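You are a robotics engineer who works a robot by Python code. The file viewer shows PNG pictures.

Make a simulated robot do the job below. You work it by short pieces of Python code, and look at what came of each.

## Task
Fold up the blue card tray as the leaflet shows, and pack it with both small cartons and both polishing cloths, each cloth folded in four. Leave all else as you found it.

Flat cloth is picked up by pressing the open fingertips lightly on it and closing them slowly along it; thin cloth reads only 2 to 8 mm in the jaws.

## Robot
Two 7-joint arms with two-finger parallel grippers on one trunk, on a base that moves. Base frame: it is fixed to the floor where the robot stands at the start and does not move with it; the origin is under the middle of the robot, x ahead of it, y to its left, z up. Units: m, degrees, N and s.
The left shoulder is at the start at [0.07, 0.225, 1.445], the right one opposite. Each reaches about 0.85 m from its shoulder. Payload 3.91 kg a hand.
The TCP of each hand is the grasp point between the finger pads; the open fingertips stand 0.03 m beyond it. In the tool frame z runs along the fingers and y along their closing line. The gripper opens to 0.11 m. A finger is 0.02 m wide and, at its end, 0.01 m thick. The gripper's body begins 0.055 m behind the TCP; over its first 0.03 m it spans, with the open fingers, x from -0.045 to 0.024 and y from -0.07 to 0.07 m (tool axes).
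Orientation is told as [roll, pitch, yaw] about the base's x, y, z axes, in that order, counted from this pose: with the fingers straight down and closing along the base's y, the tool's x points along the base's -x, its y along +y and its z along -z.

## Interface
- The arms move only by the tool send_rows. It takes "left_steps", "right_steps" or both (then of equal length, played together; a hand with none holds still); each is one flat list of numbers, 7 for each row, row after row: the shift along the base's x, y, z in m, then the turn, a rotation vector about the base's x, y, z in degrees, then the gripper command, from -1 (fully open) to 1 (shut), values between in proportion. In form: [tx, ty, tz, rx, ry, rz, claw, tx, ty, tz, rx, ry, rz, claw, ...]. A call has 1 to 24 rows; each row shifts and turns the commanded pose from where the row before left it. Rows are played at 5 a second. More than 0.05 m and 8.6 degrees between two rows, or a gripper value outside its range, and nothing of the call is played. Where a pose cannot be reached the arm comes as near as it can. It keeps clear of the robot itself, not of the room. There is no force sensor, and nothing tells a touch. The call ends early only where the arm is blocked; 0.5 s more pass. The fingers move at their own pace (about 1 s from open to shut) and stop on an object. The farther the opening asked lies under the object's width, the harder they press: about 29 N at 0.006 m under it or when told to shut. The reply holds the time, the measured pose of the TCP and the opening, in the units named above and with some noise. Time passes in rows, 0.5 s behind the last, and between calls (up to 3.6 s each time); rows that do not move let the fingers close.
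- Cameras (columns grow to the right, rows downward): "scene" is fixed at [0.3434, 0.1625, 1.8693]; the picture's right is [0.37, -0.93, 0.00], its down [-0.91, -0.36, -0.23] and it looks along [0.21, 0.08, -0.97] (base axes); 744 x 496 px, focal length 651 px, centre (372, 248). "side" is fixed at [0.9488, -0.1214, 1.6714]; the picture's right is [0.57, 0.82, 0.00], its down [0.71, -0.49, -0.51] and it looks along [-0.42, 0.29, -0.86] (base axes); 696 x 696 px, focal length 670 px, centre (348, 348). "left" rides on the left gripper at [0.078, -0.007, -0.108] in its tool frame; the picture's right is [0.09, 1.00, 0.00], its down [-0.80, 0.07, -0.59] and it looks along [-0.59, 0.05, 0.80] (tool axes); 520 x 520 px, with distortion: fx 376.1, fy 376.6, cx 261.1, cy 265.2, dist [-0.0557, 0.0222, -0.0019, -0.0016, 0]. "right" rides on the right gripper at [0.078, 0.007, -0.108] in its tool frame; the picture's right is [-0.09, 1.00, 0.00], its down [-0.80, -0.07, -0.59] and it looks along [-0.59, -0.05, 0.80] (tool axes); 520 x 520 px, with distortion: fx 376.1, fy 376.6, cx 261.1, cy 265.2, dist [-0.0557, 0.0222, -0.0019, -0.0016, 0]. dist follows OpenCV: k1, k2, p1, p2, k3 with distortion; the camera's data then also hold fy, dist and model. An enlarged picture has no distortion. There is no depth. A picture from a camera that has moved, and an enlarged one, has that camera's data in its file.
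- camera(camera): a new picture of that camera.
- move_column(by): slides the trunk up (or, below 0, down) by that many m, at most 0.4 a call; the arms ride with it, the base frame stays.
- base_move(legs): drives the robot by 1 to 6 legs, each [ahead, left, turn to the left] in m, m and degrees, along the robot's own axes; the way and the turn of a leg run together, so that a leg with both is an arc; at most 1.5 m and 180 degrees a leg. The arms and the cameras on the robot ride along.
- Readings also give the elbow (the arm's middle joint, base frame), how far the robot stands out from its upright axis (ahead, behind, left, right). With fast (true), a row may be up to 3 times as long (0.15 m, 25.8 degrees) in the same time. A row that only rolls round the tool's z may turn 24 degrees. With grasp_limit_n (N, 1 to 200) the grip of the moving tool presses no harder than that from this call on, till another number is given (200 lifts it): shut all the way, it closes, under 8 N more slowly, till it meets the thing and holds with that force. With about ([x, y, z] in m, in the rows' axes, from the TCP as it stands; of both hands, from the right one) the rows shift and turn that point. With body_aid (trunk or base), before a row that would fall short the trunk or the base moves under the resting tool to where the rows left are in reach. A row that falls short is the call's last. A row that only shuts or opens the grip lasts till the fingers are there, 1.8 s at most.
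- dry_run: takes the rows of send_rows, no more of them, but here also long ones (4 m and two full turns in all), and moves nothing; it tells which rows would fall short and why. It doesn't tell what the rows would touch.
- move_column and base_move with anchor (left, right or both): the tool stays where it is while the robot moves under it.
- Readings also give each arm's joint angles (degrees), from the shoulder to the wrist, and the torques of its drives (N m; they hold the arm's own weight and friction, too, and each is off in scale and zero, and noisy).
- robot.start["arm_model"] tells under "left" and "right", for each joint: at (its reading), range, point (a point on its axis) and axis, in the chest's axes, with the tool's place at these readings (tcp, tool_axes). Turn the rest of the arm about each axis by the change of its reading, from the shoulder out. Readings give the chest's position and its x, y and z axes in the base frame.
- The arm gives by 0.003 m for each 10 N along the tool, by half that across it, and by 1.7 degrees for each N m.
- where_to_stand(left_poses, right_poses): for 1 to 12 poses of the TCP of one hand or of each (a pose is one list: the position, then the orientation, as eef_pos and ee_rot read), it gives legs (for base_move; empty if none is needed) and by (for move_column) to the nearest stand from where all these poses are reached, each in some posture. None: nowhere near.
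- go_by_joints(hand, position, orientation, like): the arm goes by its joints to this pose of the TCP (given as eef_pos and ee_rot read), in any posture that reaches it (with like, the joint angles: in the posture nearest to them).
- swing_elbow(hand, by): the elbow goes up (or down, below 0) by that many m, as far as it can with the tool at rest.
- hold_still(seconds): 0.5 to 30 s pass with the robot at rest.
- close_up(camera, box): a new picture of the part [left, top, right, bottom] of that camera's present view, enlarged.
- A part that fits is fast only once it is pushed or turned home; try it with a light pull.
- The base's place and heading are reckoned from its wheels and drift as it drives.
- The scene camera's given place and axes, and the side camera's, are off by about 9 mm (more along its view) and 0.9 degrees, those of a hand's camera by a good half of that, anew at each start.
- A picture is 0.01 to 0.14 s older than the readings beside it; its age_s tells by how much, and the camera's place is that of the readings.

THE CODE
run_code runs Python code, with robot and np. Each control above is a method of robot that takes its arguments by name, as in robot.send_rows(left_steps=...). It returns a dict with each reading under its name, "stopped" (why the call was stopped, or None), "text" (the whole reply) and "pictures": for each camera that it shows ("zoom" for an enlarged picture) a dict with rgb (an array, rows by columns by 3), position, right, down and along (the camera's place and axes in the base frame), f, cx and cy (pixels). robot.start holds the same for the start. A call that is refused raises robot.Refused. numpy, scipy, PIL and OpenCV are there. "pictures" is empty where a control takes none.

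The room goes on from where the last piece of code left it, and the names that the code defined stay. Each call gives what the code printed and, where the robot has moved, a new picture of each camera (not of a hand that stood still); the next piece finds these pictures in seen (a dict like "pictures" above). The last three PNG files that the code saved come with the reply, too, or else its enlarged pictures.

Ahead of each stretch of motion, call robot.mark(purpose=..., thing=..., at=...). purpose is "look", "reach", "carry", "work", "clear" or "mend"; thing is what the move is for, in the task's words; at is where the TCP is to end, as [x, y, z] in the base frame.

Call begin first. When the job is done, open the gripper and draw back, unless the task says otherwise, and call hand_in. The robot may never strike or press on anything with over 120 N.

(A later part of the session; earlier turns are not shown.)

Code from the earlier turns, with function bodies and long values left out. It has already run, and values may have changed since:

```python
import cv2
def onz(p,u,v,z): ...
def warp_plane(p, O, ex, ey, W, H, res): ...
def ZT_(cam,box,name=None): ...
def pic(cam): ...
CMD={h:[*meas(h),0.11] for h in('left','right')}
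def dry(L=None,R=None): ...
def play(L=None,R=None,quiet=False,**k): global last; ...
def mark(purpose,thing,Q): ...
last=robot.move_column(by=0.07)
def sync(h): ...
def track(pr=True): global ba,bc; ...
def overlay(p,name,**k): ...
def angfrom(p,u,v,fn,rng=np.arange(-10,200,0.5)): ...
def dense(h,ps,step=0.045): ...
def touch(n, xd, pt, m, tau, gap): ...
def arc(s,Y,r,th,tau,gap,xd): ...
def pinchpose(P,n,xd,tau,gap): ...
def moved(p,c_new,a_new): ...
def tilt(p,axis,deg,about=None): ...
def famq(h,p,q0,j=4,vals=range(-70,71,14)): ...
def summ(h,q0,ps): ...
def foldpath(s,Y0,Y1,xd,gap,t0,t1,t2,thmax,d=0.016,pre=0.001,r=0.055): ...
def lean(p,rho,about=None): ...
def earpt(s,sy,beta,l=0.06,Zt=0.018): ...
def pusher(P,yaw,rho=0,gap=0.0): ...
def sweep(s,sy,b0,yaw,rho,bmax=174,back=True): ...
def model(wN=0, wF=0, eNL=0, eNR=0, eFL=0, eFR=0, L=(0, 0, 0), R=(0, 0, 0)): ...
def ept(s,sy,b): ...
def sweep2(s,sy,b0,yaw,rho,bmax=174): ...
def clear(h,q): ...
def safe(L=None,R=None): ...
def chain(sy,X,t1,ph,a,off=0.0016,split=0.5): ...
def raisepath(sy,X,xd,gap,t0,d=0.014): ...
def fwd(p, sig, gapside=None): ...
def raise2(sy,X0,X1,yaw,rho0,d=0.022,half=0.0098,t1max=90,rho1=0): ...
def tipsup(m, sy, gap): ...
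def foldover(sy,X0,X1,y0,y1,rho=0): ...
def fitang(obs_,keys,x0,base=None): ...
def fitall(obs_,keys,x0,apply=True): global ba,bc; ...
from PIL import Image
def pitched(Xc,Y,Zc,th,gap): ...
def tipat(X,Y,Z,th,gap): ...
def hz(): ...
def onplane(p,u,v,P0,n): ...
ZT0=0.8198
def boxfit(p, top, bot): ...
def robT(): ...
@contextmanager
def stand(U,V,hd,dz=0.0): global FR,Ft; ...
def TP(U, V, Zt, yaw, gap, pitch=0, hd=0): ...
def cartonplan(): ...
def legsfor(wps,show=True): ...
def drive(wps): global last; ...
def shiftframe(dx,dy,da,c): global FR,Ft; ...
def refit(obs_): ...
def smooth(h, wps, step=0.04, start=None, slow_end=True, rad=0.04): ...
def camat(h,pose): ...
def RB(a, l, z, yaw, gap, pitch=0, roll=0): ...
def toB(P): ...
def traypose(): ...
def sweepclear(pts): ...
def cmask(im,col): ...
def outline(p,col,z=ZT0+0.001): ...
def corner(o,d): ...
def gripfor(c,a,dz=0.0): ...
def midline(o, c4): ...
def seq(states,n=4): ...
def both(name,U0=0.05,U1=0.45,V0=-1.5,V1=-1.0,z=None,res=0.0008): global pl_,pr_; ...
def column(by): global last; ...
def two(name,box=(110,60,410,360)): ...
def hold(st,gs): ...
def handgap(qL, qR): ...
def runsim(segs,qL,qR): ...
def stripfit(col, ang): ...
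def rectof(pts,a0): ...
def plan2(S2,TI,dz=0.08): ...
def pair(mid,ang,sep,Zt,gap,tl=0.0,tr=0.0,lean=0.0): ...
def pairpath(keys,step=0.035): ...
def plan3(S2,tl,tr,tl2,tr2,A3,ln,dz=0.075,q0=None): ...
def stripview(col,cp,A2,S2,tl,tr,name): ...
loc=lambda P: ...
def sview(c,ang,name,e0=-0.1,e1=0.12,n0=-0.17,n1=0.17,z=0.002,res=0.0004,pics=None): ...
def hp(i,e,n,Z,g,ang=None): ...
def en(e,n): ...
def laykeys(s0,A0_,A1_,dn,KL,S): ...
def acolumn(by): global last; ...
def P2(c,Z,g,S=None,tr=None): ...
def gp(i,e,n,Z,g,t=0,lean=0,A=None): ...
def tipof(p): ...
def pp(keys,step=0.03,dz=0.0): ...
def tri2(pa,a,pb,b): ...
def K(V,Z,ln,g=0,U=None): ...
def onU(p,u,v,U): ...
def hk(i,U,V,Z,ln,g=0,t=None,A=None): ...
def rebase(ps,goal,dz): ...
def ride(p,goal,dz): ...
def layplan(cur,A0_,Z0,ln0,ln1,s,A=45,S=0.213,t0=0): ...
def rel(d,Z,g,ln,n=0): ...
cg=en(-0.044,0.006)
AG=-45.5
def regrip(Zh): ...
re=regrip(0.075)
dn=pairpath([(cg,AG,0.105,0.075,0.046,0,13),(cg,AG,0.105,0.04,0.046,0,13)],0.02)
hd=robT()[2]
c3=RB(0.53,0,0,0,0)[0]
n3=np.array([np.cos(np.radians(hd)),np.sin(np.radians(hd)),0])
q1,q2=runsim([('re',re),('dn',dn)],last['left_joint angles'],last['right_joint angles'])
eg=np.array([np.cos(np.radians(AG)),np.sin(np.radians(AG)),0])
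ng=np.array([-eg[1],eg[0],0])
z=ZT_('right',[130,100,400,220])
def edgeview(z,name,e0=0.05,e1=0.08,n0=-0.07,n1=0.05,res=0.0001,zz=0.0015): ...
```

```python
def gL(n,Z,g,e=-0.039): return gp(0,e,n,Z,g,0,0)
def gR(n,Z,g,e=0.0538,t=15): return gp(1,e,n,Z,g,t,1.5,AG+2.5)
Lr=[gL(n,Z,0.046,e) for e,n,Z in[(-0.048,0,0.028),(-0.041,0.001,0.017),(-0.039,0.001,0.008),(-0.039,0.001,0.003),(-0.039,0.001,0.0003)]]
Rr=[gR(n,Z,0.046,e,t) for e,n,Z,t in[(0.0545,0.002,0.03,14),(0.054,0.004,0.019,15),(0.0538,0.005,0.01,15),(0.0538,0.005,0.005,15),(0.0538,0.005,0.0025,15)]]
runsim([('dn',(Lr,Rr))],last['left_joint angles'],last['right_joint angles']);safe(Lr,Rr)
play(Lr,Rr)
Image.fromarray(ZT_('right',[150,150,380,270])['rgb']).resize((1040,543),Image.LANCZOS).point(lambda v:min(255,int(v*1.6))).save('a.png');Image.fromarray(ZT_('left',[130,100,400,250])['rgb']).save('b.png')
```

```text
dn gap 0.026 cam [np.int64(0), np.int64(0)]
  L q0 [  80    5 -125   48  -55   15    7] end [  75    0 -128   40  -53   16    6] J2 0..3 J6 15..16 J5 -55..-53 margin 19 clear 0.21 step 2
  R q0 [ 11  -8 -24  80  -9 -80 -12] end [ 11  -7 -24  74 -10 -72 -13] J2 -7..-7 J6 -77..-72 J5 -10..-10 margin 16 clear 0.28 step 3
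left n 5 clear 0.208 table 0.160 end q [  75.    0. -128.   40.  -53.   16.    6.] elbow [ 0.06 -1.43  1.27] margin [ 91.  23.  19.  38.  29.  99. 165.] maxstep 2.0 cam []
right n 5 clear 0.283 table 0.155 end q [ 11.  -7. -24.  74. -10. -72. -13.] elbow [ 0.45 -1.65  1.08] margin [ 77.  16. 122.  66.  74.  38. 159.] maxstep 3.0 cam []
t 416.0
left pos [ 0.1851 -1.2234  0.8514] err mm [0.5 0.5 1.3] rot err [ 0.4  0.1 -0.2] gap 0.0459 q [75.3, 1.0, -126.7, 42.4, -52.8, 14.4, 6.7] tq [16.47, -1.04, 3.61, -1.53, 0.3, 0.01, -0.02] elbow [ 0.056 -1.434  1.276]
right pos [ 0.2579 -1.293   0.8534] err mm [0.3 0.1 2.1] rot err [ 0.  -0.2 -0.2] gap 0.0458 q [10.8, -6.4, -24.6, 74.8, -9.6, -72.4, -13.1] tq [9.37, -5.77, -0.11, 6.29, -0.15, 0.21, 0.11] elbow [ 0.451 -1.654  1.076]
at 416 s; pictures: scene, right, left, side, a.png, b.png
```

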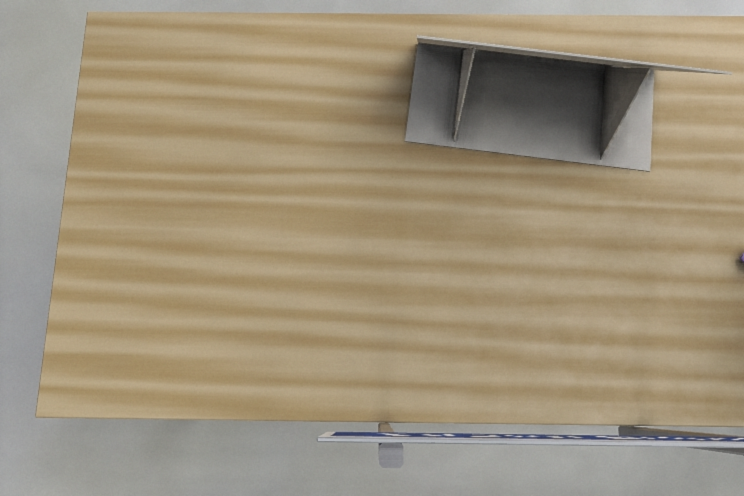

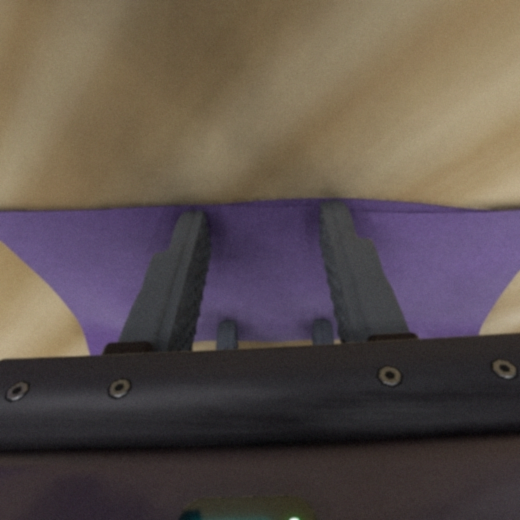

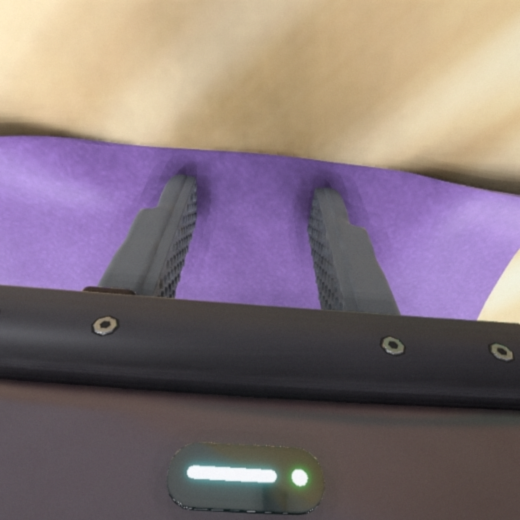

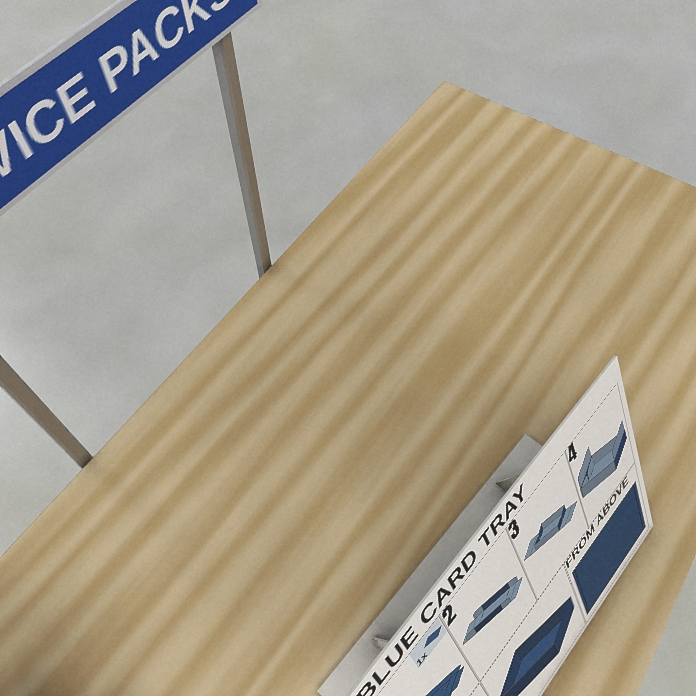

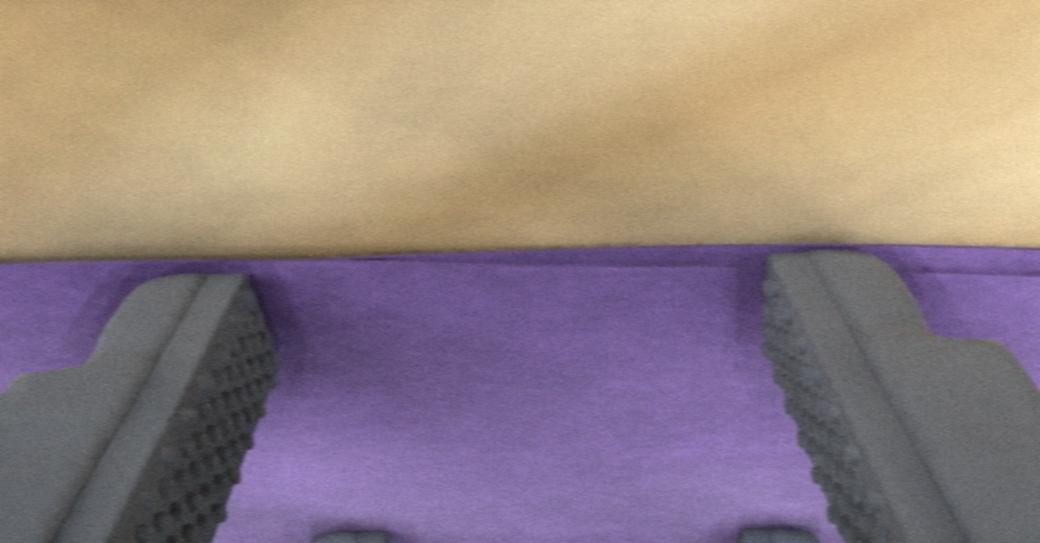

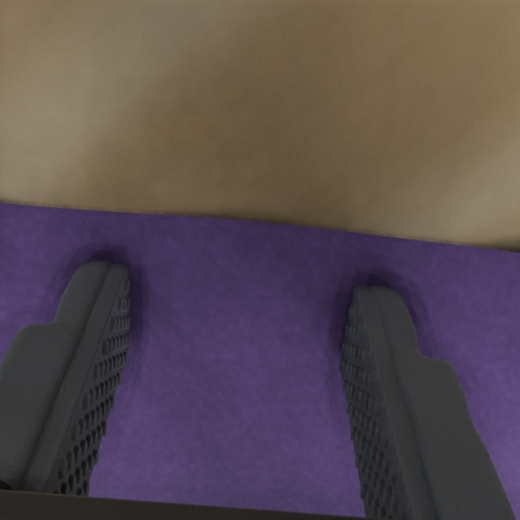

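```python
gs=[0.041,0.036,0.031,0.026,0.021,0.016,0.011,0.006,0,0,0];prev=[0.046]+gs[:-1]
sft=[min(0.022,(0.046-g)/2) for g in prev]
Lr=[gL(0.001+s,0.0,g) for s,g in zip(sft,gs)];Rr=[gR(0.005+s,0.0024,g,0.0538-s*0.044) for s,g in zip(sft,gs)]
safe(Lr,Rr);mark('work','purple polishing cloth',Rr[-1][0]);play(Lr,Rr)
Image.fromarray(ZT_('right',[150,130,380,290])['rgb']).resize((920,640),Image.LANCZOS).point(lambda v:min(255,int(v*1.6))).save('a.png');Image.fromarray(ZT_('left',[150,110,380,270])['rgb']).resize((920,640),Image.LANCZOS).point(lambda v:min(255,int(v*1.4))).save('b.png')
```

```text
left n 11 clear 0.213 table 0.160 end q [  71.   -8. -132.   26.  -53.   24.    4.] elbow [ 0.1  -1.45  1.26] margin [ 96.  15.  15.  24.  31.  91. 166.] maxstep 3.0 cam []
right n 11 clear 0.263 table 0.155 end q [ 13.  -7. -21.  71. -11. -71. -15.] elbow [ 0.45 -1.64  1.08] margin [ 77.  16. 123.  69.  73.  43. 157.] maxstep 1.0 cam []
t 419.2
left pos [ 0.2011 -1.2072  0.8515] err mm [0.9 1.2 1.7] rot err [0.  0.3 0. ] gap 0.002 q [71.9, -7.6, -131.2, 27.0, -53.9, 22.6, 4.3] tq [17.28, -1.13, 2.93, -2.14, 0.42, -0.08, 0.02] elbow [ 0.1   -1.445  1.26 ]
right pos [ 0.2726 -1.2767  0.8528] err mm [-0.   0.3  1.6] rot err [-0.   0.2 -0.1] gap 0.002 q [12.7, -6.8, -20.9, 72.3, -11.8, -71.9, -14.7] tq [10.07, -4.09, 0.73, 5.89, -0.12, -0.02, 0.05] elbow [ 0.449 -1.645  1.078]
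at 419 s; pictures: scene, right, left, side, a.png, b.png
```

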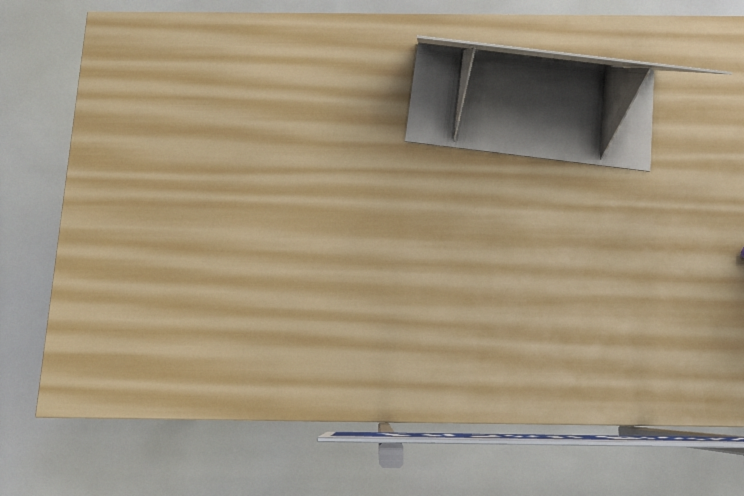

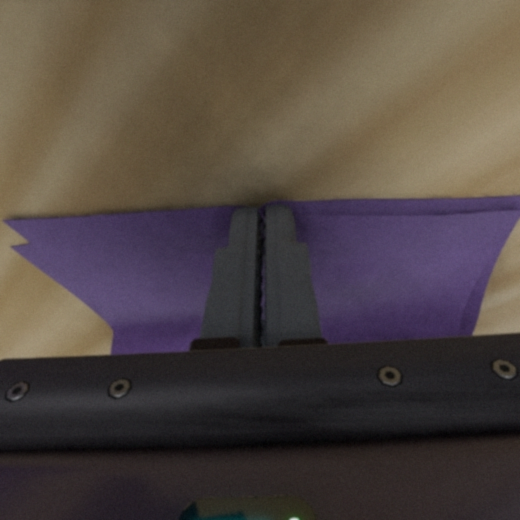

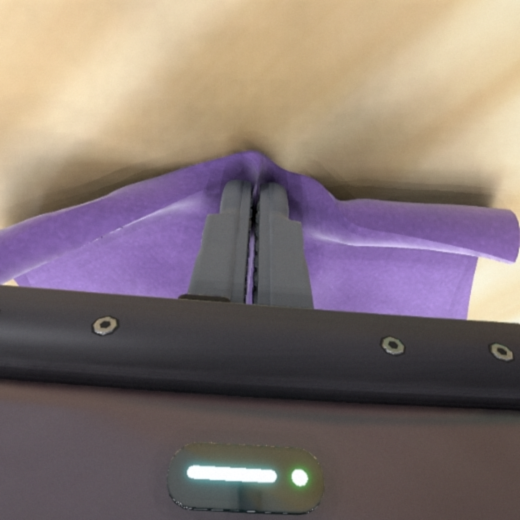

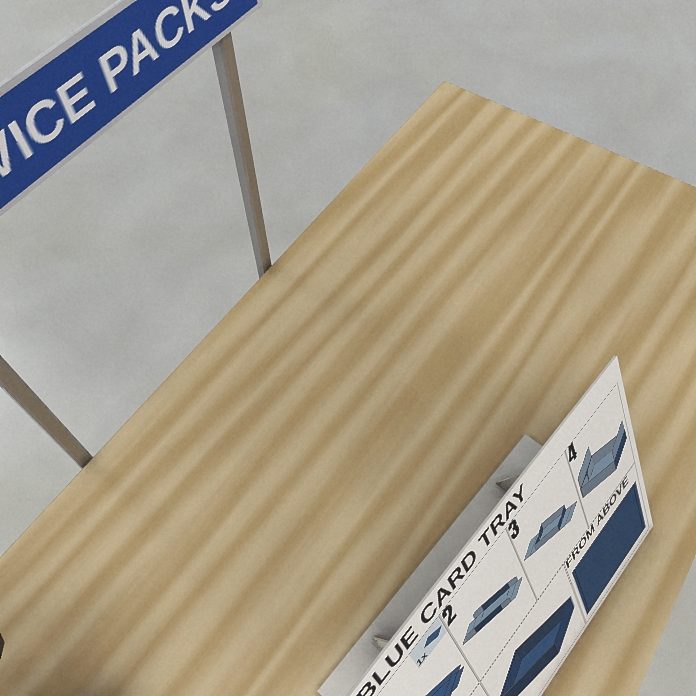

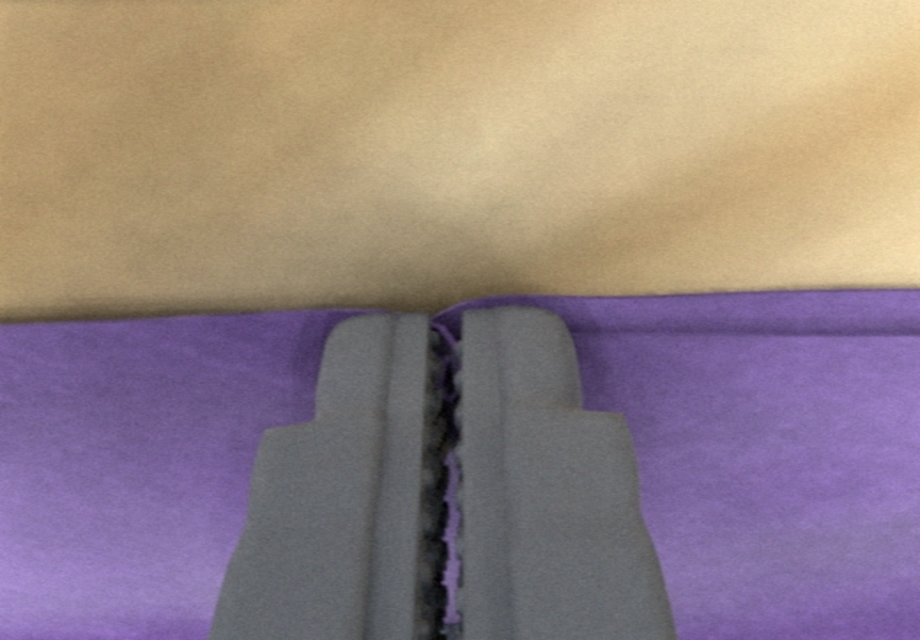

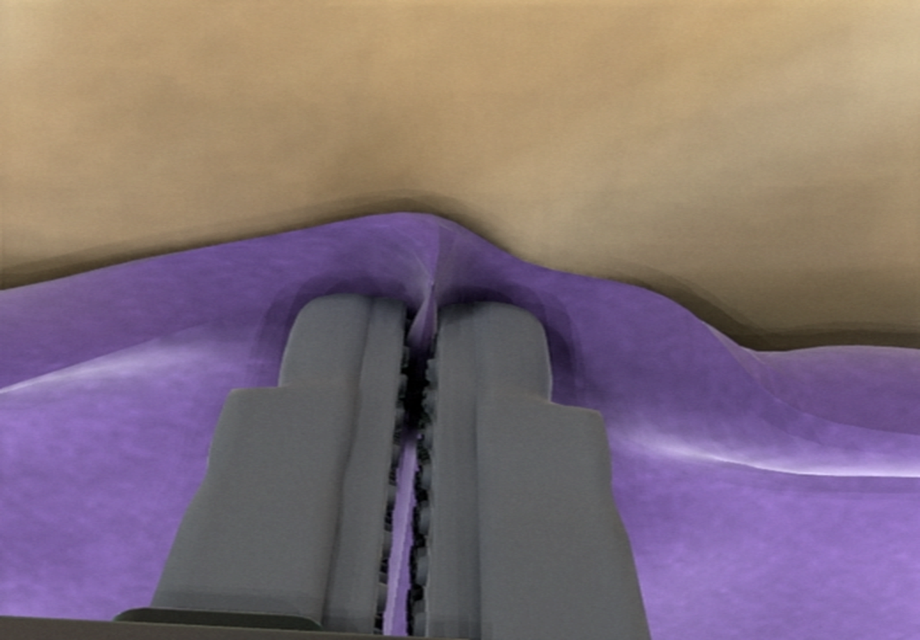

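```python
sview(cg,AG,'a.png',e0=-0.1,e1=0.1,n0=-0.15,n1=0.19)
Image.fromarray(ZT_('right',[0,170,260,360])['rgb']).resize((1040,760),Image.LANCZOS).point(lambda v:min(255,int(v*1.7))).save('b.png')
```

```text
at 419 s; pictures: a.png, b.png
```

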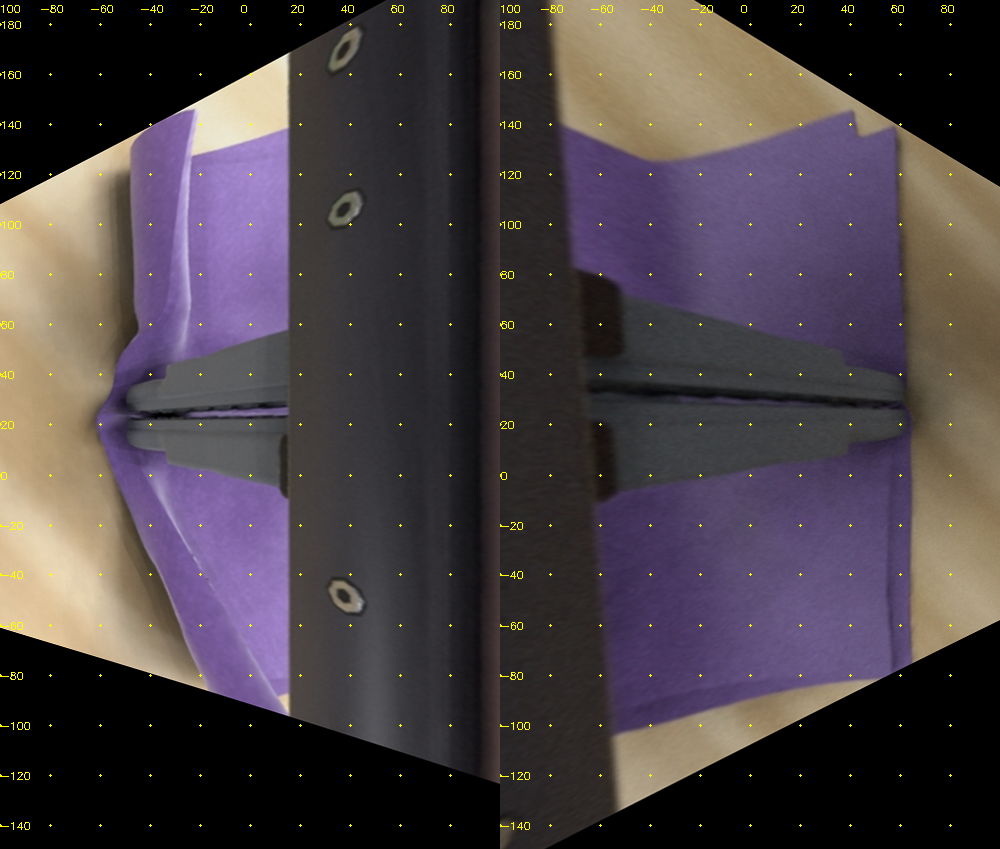

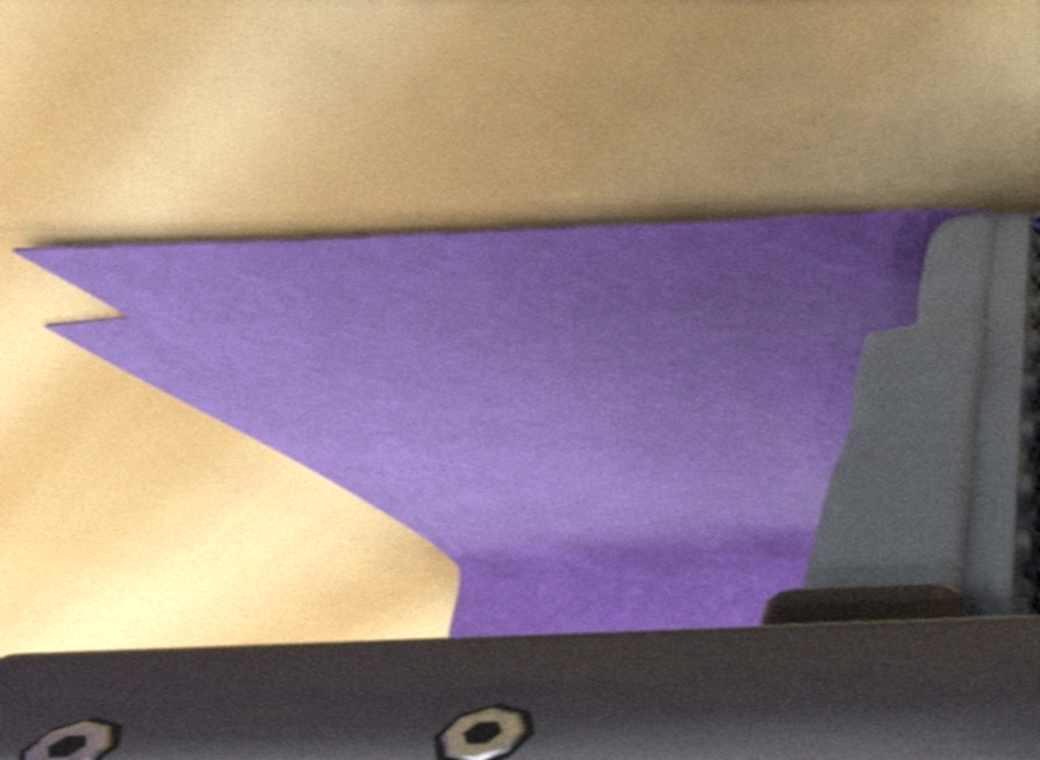

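```python
Lr=[gL(n,Z,0,e) for e,n,Z in[(-0.039,0.023,0.004),(-0.040,0.023,0.012),(-0.041,0.023,0.022),(-0.042,0.023,0.032),(-0.042,0.023,0.04),(-0.042,0.023,0.045),(-0.042,0.023,0.047)]]
Rr=[gR(0.027,Z,0,e) for e,Z in[(0.0528,0.0024),(0.0528,0.0024),(0.0525,0.003),(0.051,0.008),(0.049,0.017),(0.048,0.026),(0.048,0.03)]]
runsim([('up',(Lr,Rr))],last['left_joint angles'],last['right_joint angles']);safe(Lr,Rr);mark('mend','purple polishing cloth',Rr[-1][0]);play(Lr,Rr)
Image.fromarray(ZT_('right',[60,100,460,350])['rgb']).resize((1120,700),Image.LANCZOS).point(lambda v:min(255,int(v*1.6))).save('a.png')
```

```text
up gap 0.025 cam [np.int64(0), np.int64(0)]
  L q0 [  72   -8 -131   27  -54   23    4] end [  79   -1 -126   40  -57   19    5] J2 -7..-1 J6 19..23 J5 -57..-54 margin 16 clear 0.21 step 3
  R q0 [ 13  -7 -21  72 -12 -72 -15] end [ 14  -8 -21  75 -12 -76 -14] J2 -8..-7 J6 -76..-71 J5 -12..-12 margin 15 clear 0.26 step 1
left n 7 clear 0.210 table 0.164 end q [  79.   -1. -126.   40.  -57.   19.    5.] elbow [ 0.07 -1.43  1.3 ] margin [ 91.  16.  16.  25.  27.  92. 167.] maxstep 3.0 cam []
right n 7 clear 0.259 table 0.155 end q [ 14.  -8. -21.  75. -12. -76. -14.] elbow [ 0.45 -1.64  1.08] margin [ 79.  15. 126.  69.  72.  39. 157.] maxstep 1.0 cam []
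t 421.7
left pos [ 0.1989 -1.206   0.8961] err mm [ 0.8  0.3 -0.7] rot err [ 0.1  0.2 -0.1] gap 0.002 q [79.8, -0.4, -124.8, 42.1, -57.9, 16.9, 6.1] tq [19.97, -0.49, 4.44, -2.81, 0.02, -0.1, 0.02] elbow [ 0.063 -1.429  1.299]
right pos [ 0.2685 -1.2721  0.8769] err mm [-0.8  1.5 -1.9] rot err [-0.1  0.1 -0.1] gap 0.002 q [13.1, -7.6, -20.7, 75.5, -12.2, -75.9, -14.3] tq [11.05, -5.07, -0.1, 7.67, -0.12, 0.13, 0.15] elbow [ 0.445 -1.643  1.079]
at 422 s; pictures: scene, right, left, side, a.png
```

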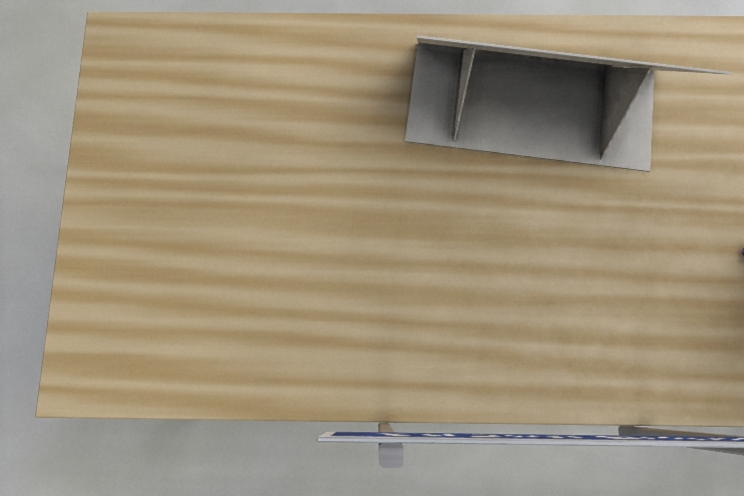

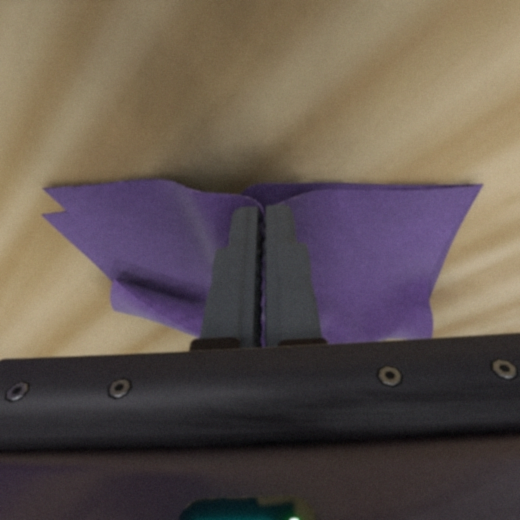

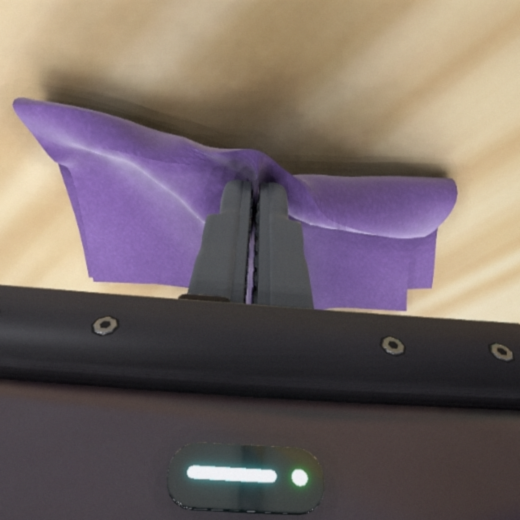

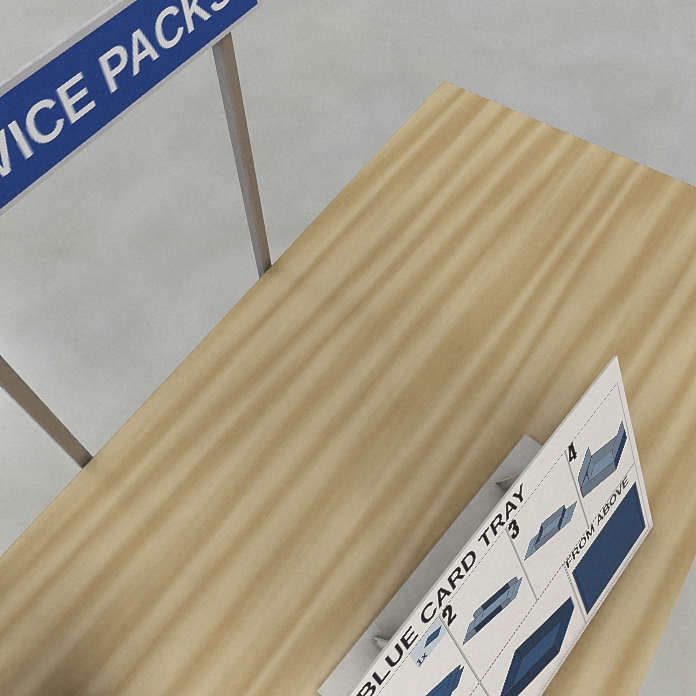

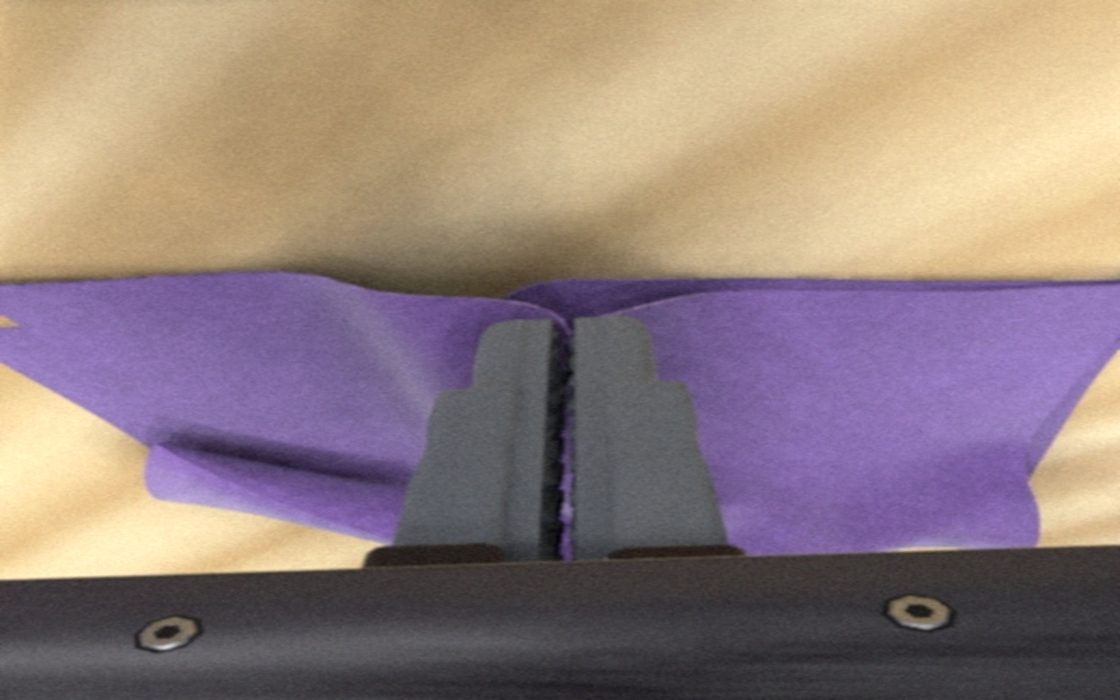

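```python
sview(cg,AG,'a.png',e0=-0.1,e1=0.1,n0=-0.13,n1=0.17)
Image.fromarray(ZT_('right',[130,160,330,280])['rgb']).resize((1000,600),Image.LANCZOS).point(lambda v:min(255,int(v*1.8))).save('b.png')
pl_,pr_=pic('left'),pic('right')
def toen(P): return np.round([(P-cg)@eg,(P-cg)@ng,P[2]],3)
for nm,a,b in[('top far',(406,309),(44,189)),('bot far',(432,288),(43,214)),('top near',(93,281),(482,185))]:
    P,err=tri2(pl_,a,pr_,b);print(nm,toen(P),round(err,4))
```

```text
top far [0.048 0.132 0.002] 0.001
bot far [ 0.03   0.143 -0.   ] 0.0005
top near [ 0.044 -0.074  0.002] 0.0016
at 422 s; pictures: a.png, b.png
```

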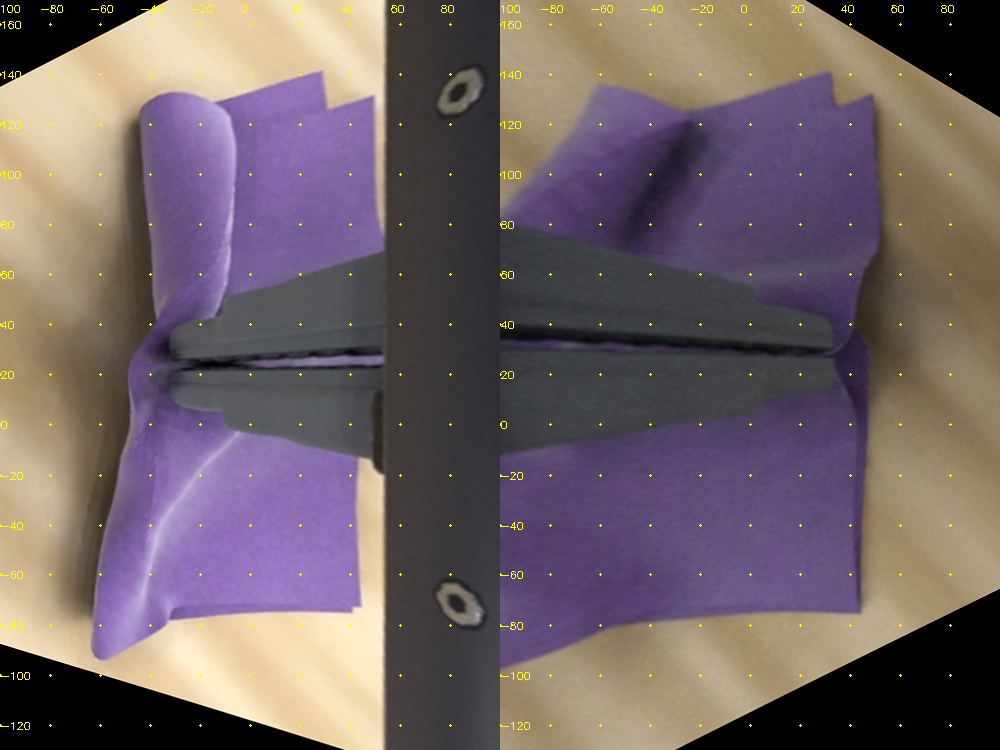

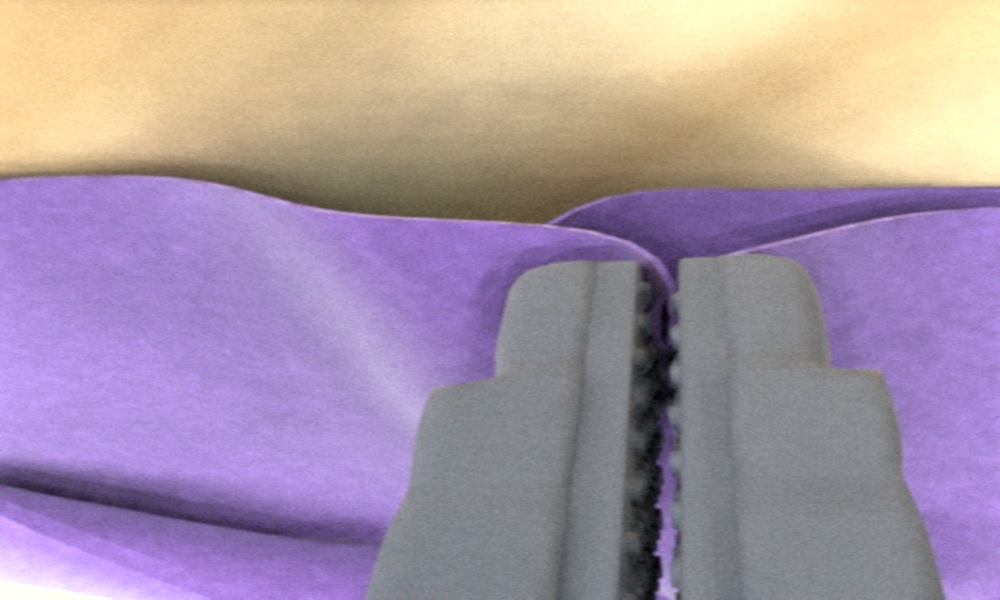

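```python
sync('right');CMD['right'][2]=0
def gR(n,Z,g,e=0.033,t=19): return gp(1,e,n,Z,g,t,0,AG)
Rr=[gR(n,Z,g,e,t) for e,n,Z,g,t in[(0.048,0.028,0.03,0.02,15),(0.046,0.032,0.033,0.05,16),(0.043,0.036,0.033,0.08,17),(0.039,0.037,0.031,0.08,18),(0.035,0.037,0.024,0.08,19),(0.033,0.037,0.015,0.08,19),(0.033,0.037,0.0095,0.08,19)]]
runsim([('dn',([CMD['left']]*len(Rr),Rr))],last['left_joint angles'],last['right_joint angles']);safe(None,Rr)
mark('mend','purple polishing cloth',Rr[-1][0]);play(None,Rr)
Image.fromarray(ZT_('right',[110,130,410,350])['rgb']).resize((1040,763),Image.LANCZOS).point(lambda v:min(255,int(v*1.7))).save('a.png')
```

```text
dn gap 0.025 cam [np.int64(0), np.int64(0)]
  L q0 [  80    0 -125   42  -58   17    6] end [  79   -1 -125   41  -58   18    6] J2 -1..-1 J6 18..18 J5 -58..-58 margin 22 clear 0.21 step 1
  R q0 [ 13  -8 -21  76 -12 -76 -14] end [ 15  -9 -18  69 -12 -68 -15] J2 -9..-9 J6 -76..-68 J5 -13..-12 margin 14 clear 0.25 step 2
right n 7 clear 0.247 table 0.157 end q [ 15.  -9. -18.  69. -12. -68. -15.] elbow [ 0.44 -1.63  1.08] margin [ 79.  14. 128.  67.  71.  39. 157.] maxstep 2.0 cam []
t 424.0
left pos [ 0.1989 -1.206   0.8962] err mm [ 0.8  0.3 -0.6] rot err [ 0.1  0.2 -0.1] gap 0.002 q [79.7, -0.4, -124.8, 42.1, -57.8, 16.9, 6.1] tq [19.78, -0.89, 4.41, -2.62, 0.0, 0.0, 0.03] elbow [ 0.064 -1.429  1.3  ]
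right pos [ 0.2682 -1.2569  0.8579] err mm [0.7 0.1 0.2] rot err [-0.2  0.1  0.3] gap 0.08 q [14.8, -7.3, -18.4, 69.9, -17.1, -68.2, -9.5] tq [11.36, -4.86, -0.09, 7.79, -0.16, 0.24, 0.13] elbow [ 0.448 -1.633  1.082]
at 424 s; pictures: scene, right, side, a.png
```

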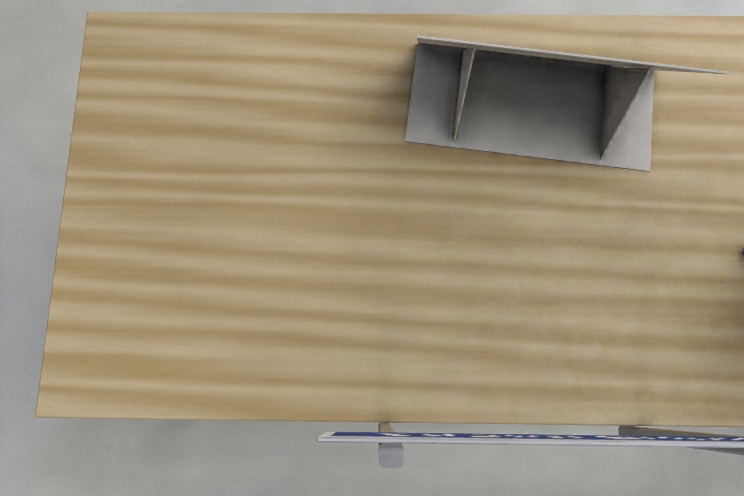

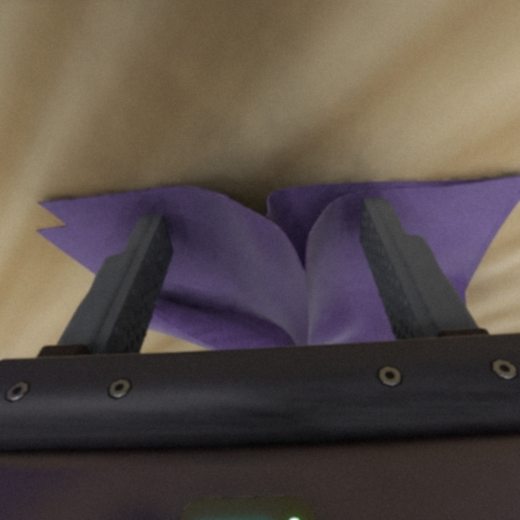

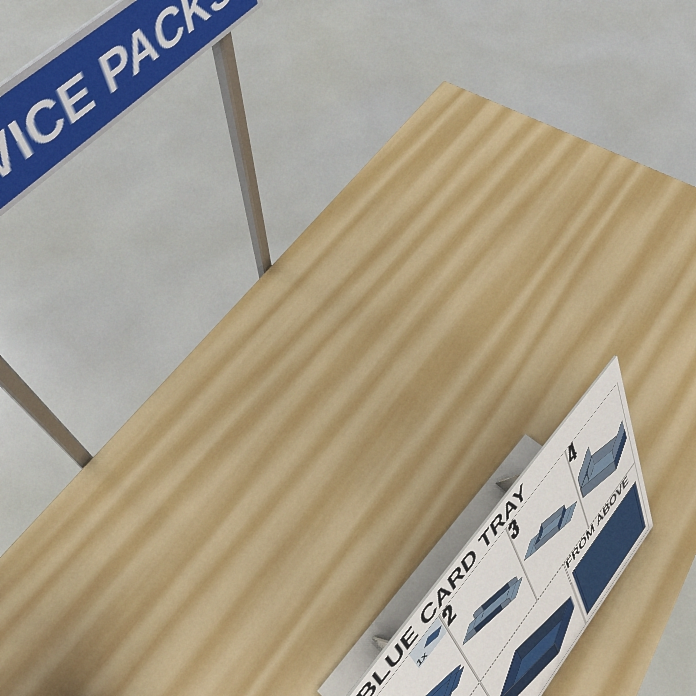

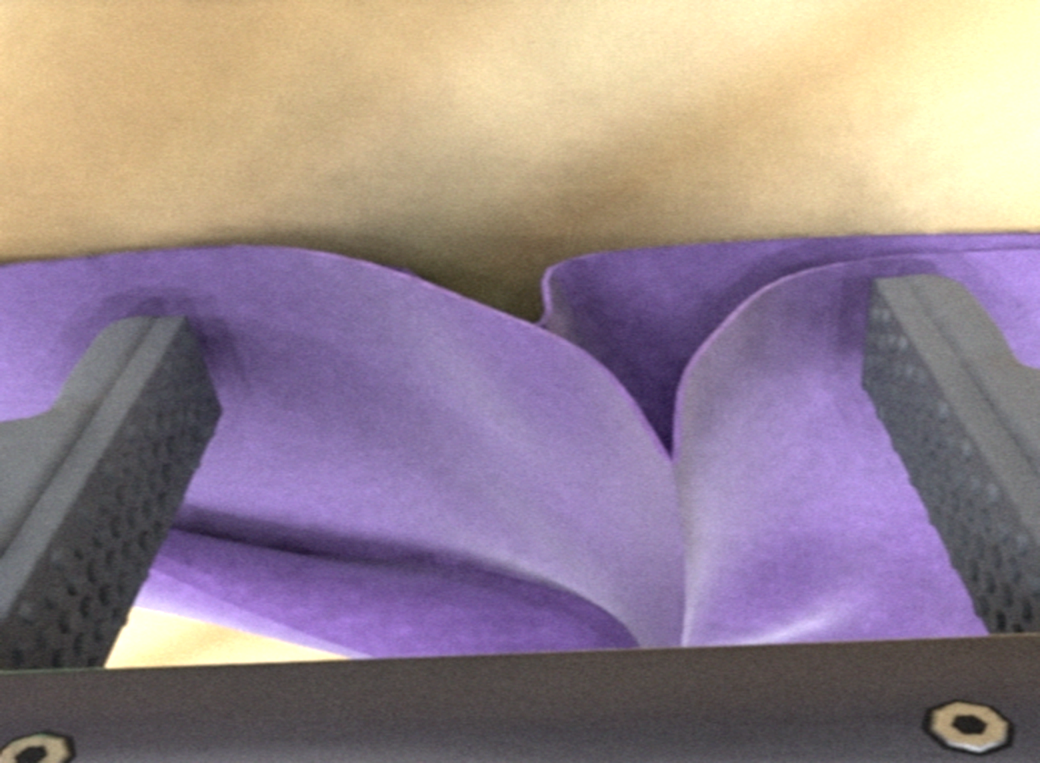

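```python
Rr=[gR(n,Z,g,0.034) for n,Z,g in[(0.037,0.008,0.073),(0.036,0.0078,0.065),(0.035,0.0075,0.057),(0.034,0.007,0.049),(0.034,0.0055,0.043),(0.034,0.0042,0.037),(0.034,0.004,0.031),(0.034,0.004,0.025),(0.034,0.004,0.019),(0.034,0.004,0.013),(0.034,0.004,0.007),(0.034,0.004,0),(0.034,0.004,0),(0.034,0.004,0)]]
mark('work','purple polishing cloth',Rr[-1][0]);play(None,Rr)
Image.fromarray(ZT_('right',[150,130,380,330])['rgb']).resize((920,800),Image.LANCZOS).point(lambda v:min(255,int(v*1.7))).save('a.png')
```

```text
t 428.1
left pos [ 0.1989 -1.2062  0.8962] err mm [ 0.8  0.1 -0.6] rot err [ 0.1  0.2 -0.1] gap 0.002 q [79.7, -0.5, -124.9, 42.0, -57.8, 16.9, 6.1] tq [19.9, -0.04, 4.39, -2.68, -0.04, 0.0, 0.01] elbow [ 0.064 -1.429  1.299]
right pos [ 0.2665 -1.2593  0.8533] err mm [0.4 0.5 1.1] rot err [ 0.1 -0.1 -0.1] gap 0.0027 q [14.6, -6.9, -19.4, 69.6, -16.2, -67.3, -9.2] tq [10.05, -3.94, 0.44, 6.6, -0.09, 0.01, 0.11] elbow [ 0.449 -1.635  1.082]
at 428 s; pictures: scene, right, side, a.png
```

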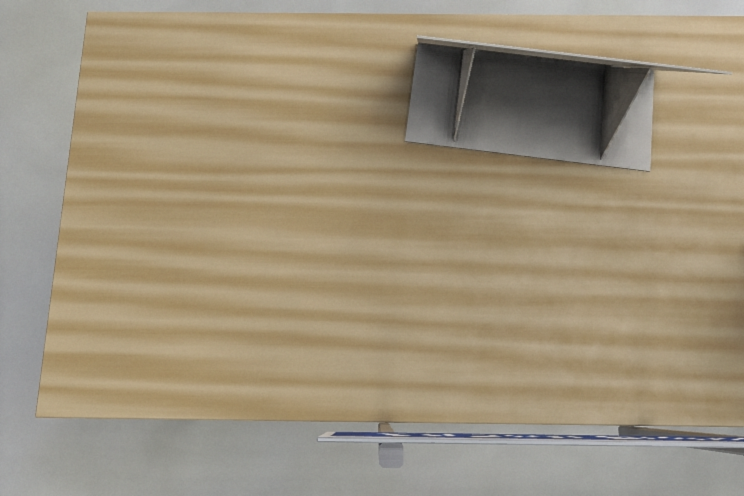

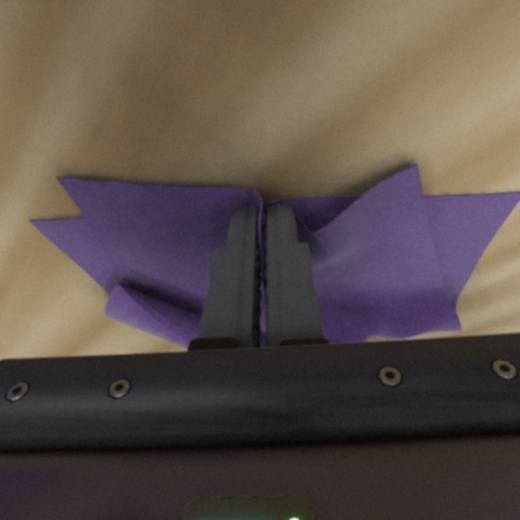

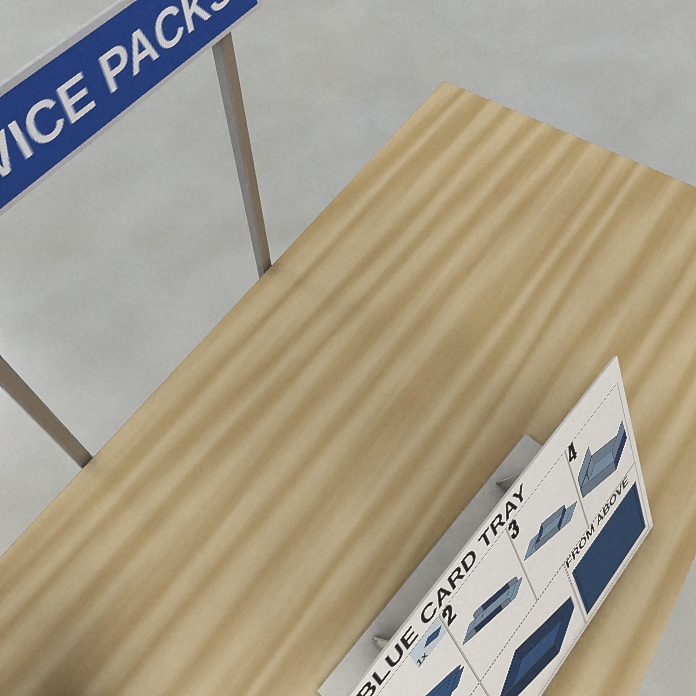

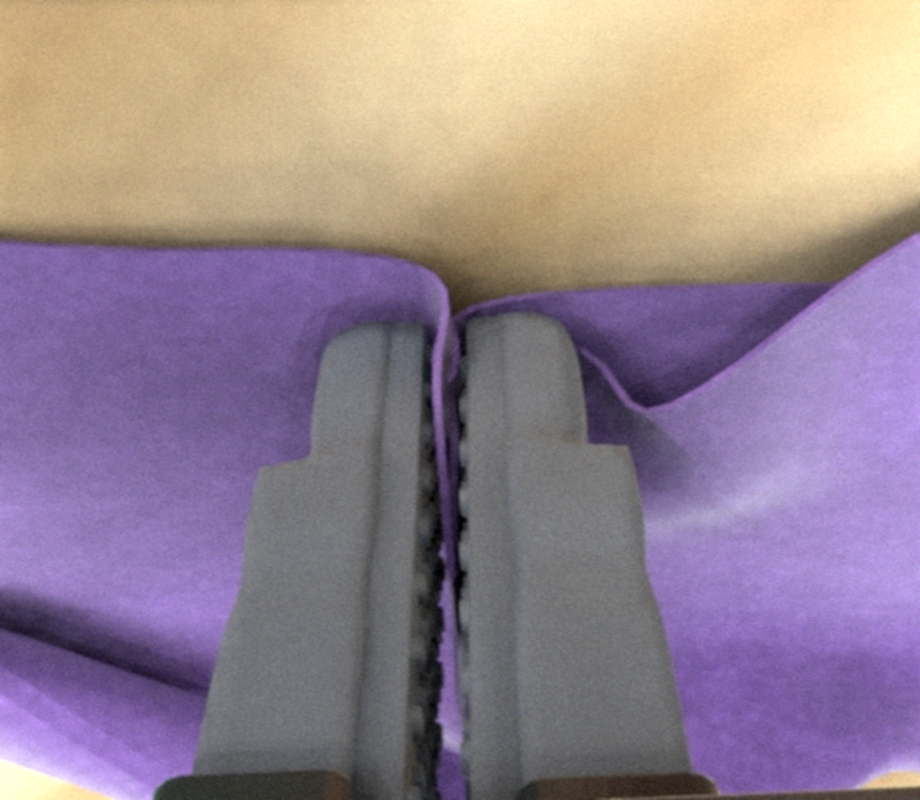

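```python
sview(cg,AG,'a.png',e0=-0.08,e1=0.08,n0=-0.11,n1=0.16,res=0.0003)
Image.fromarray(pl_['rgb']).resize((900,900)).save('b.png')
for nm,b in[('top far',(57,178)),('bot far',(29,220)),('top near',(416,165)),('bot near',(519,192))]:
    print(nm,toen(onz(pr_,*b,ZT0+0.002)-[0,0,ZT0]))
```

```text
top far [0.054 0.123 0.002]
bot far [0.028 0.15  0.002]
top near [ 0.055 -0.04   0.002]
bot near [ 0.039 -0.095  0.002]
at 428 s; pictures: a.png, b.png
```

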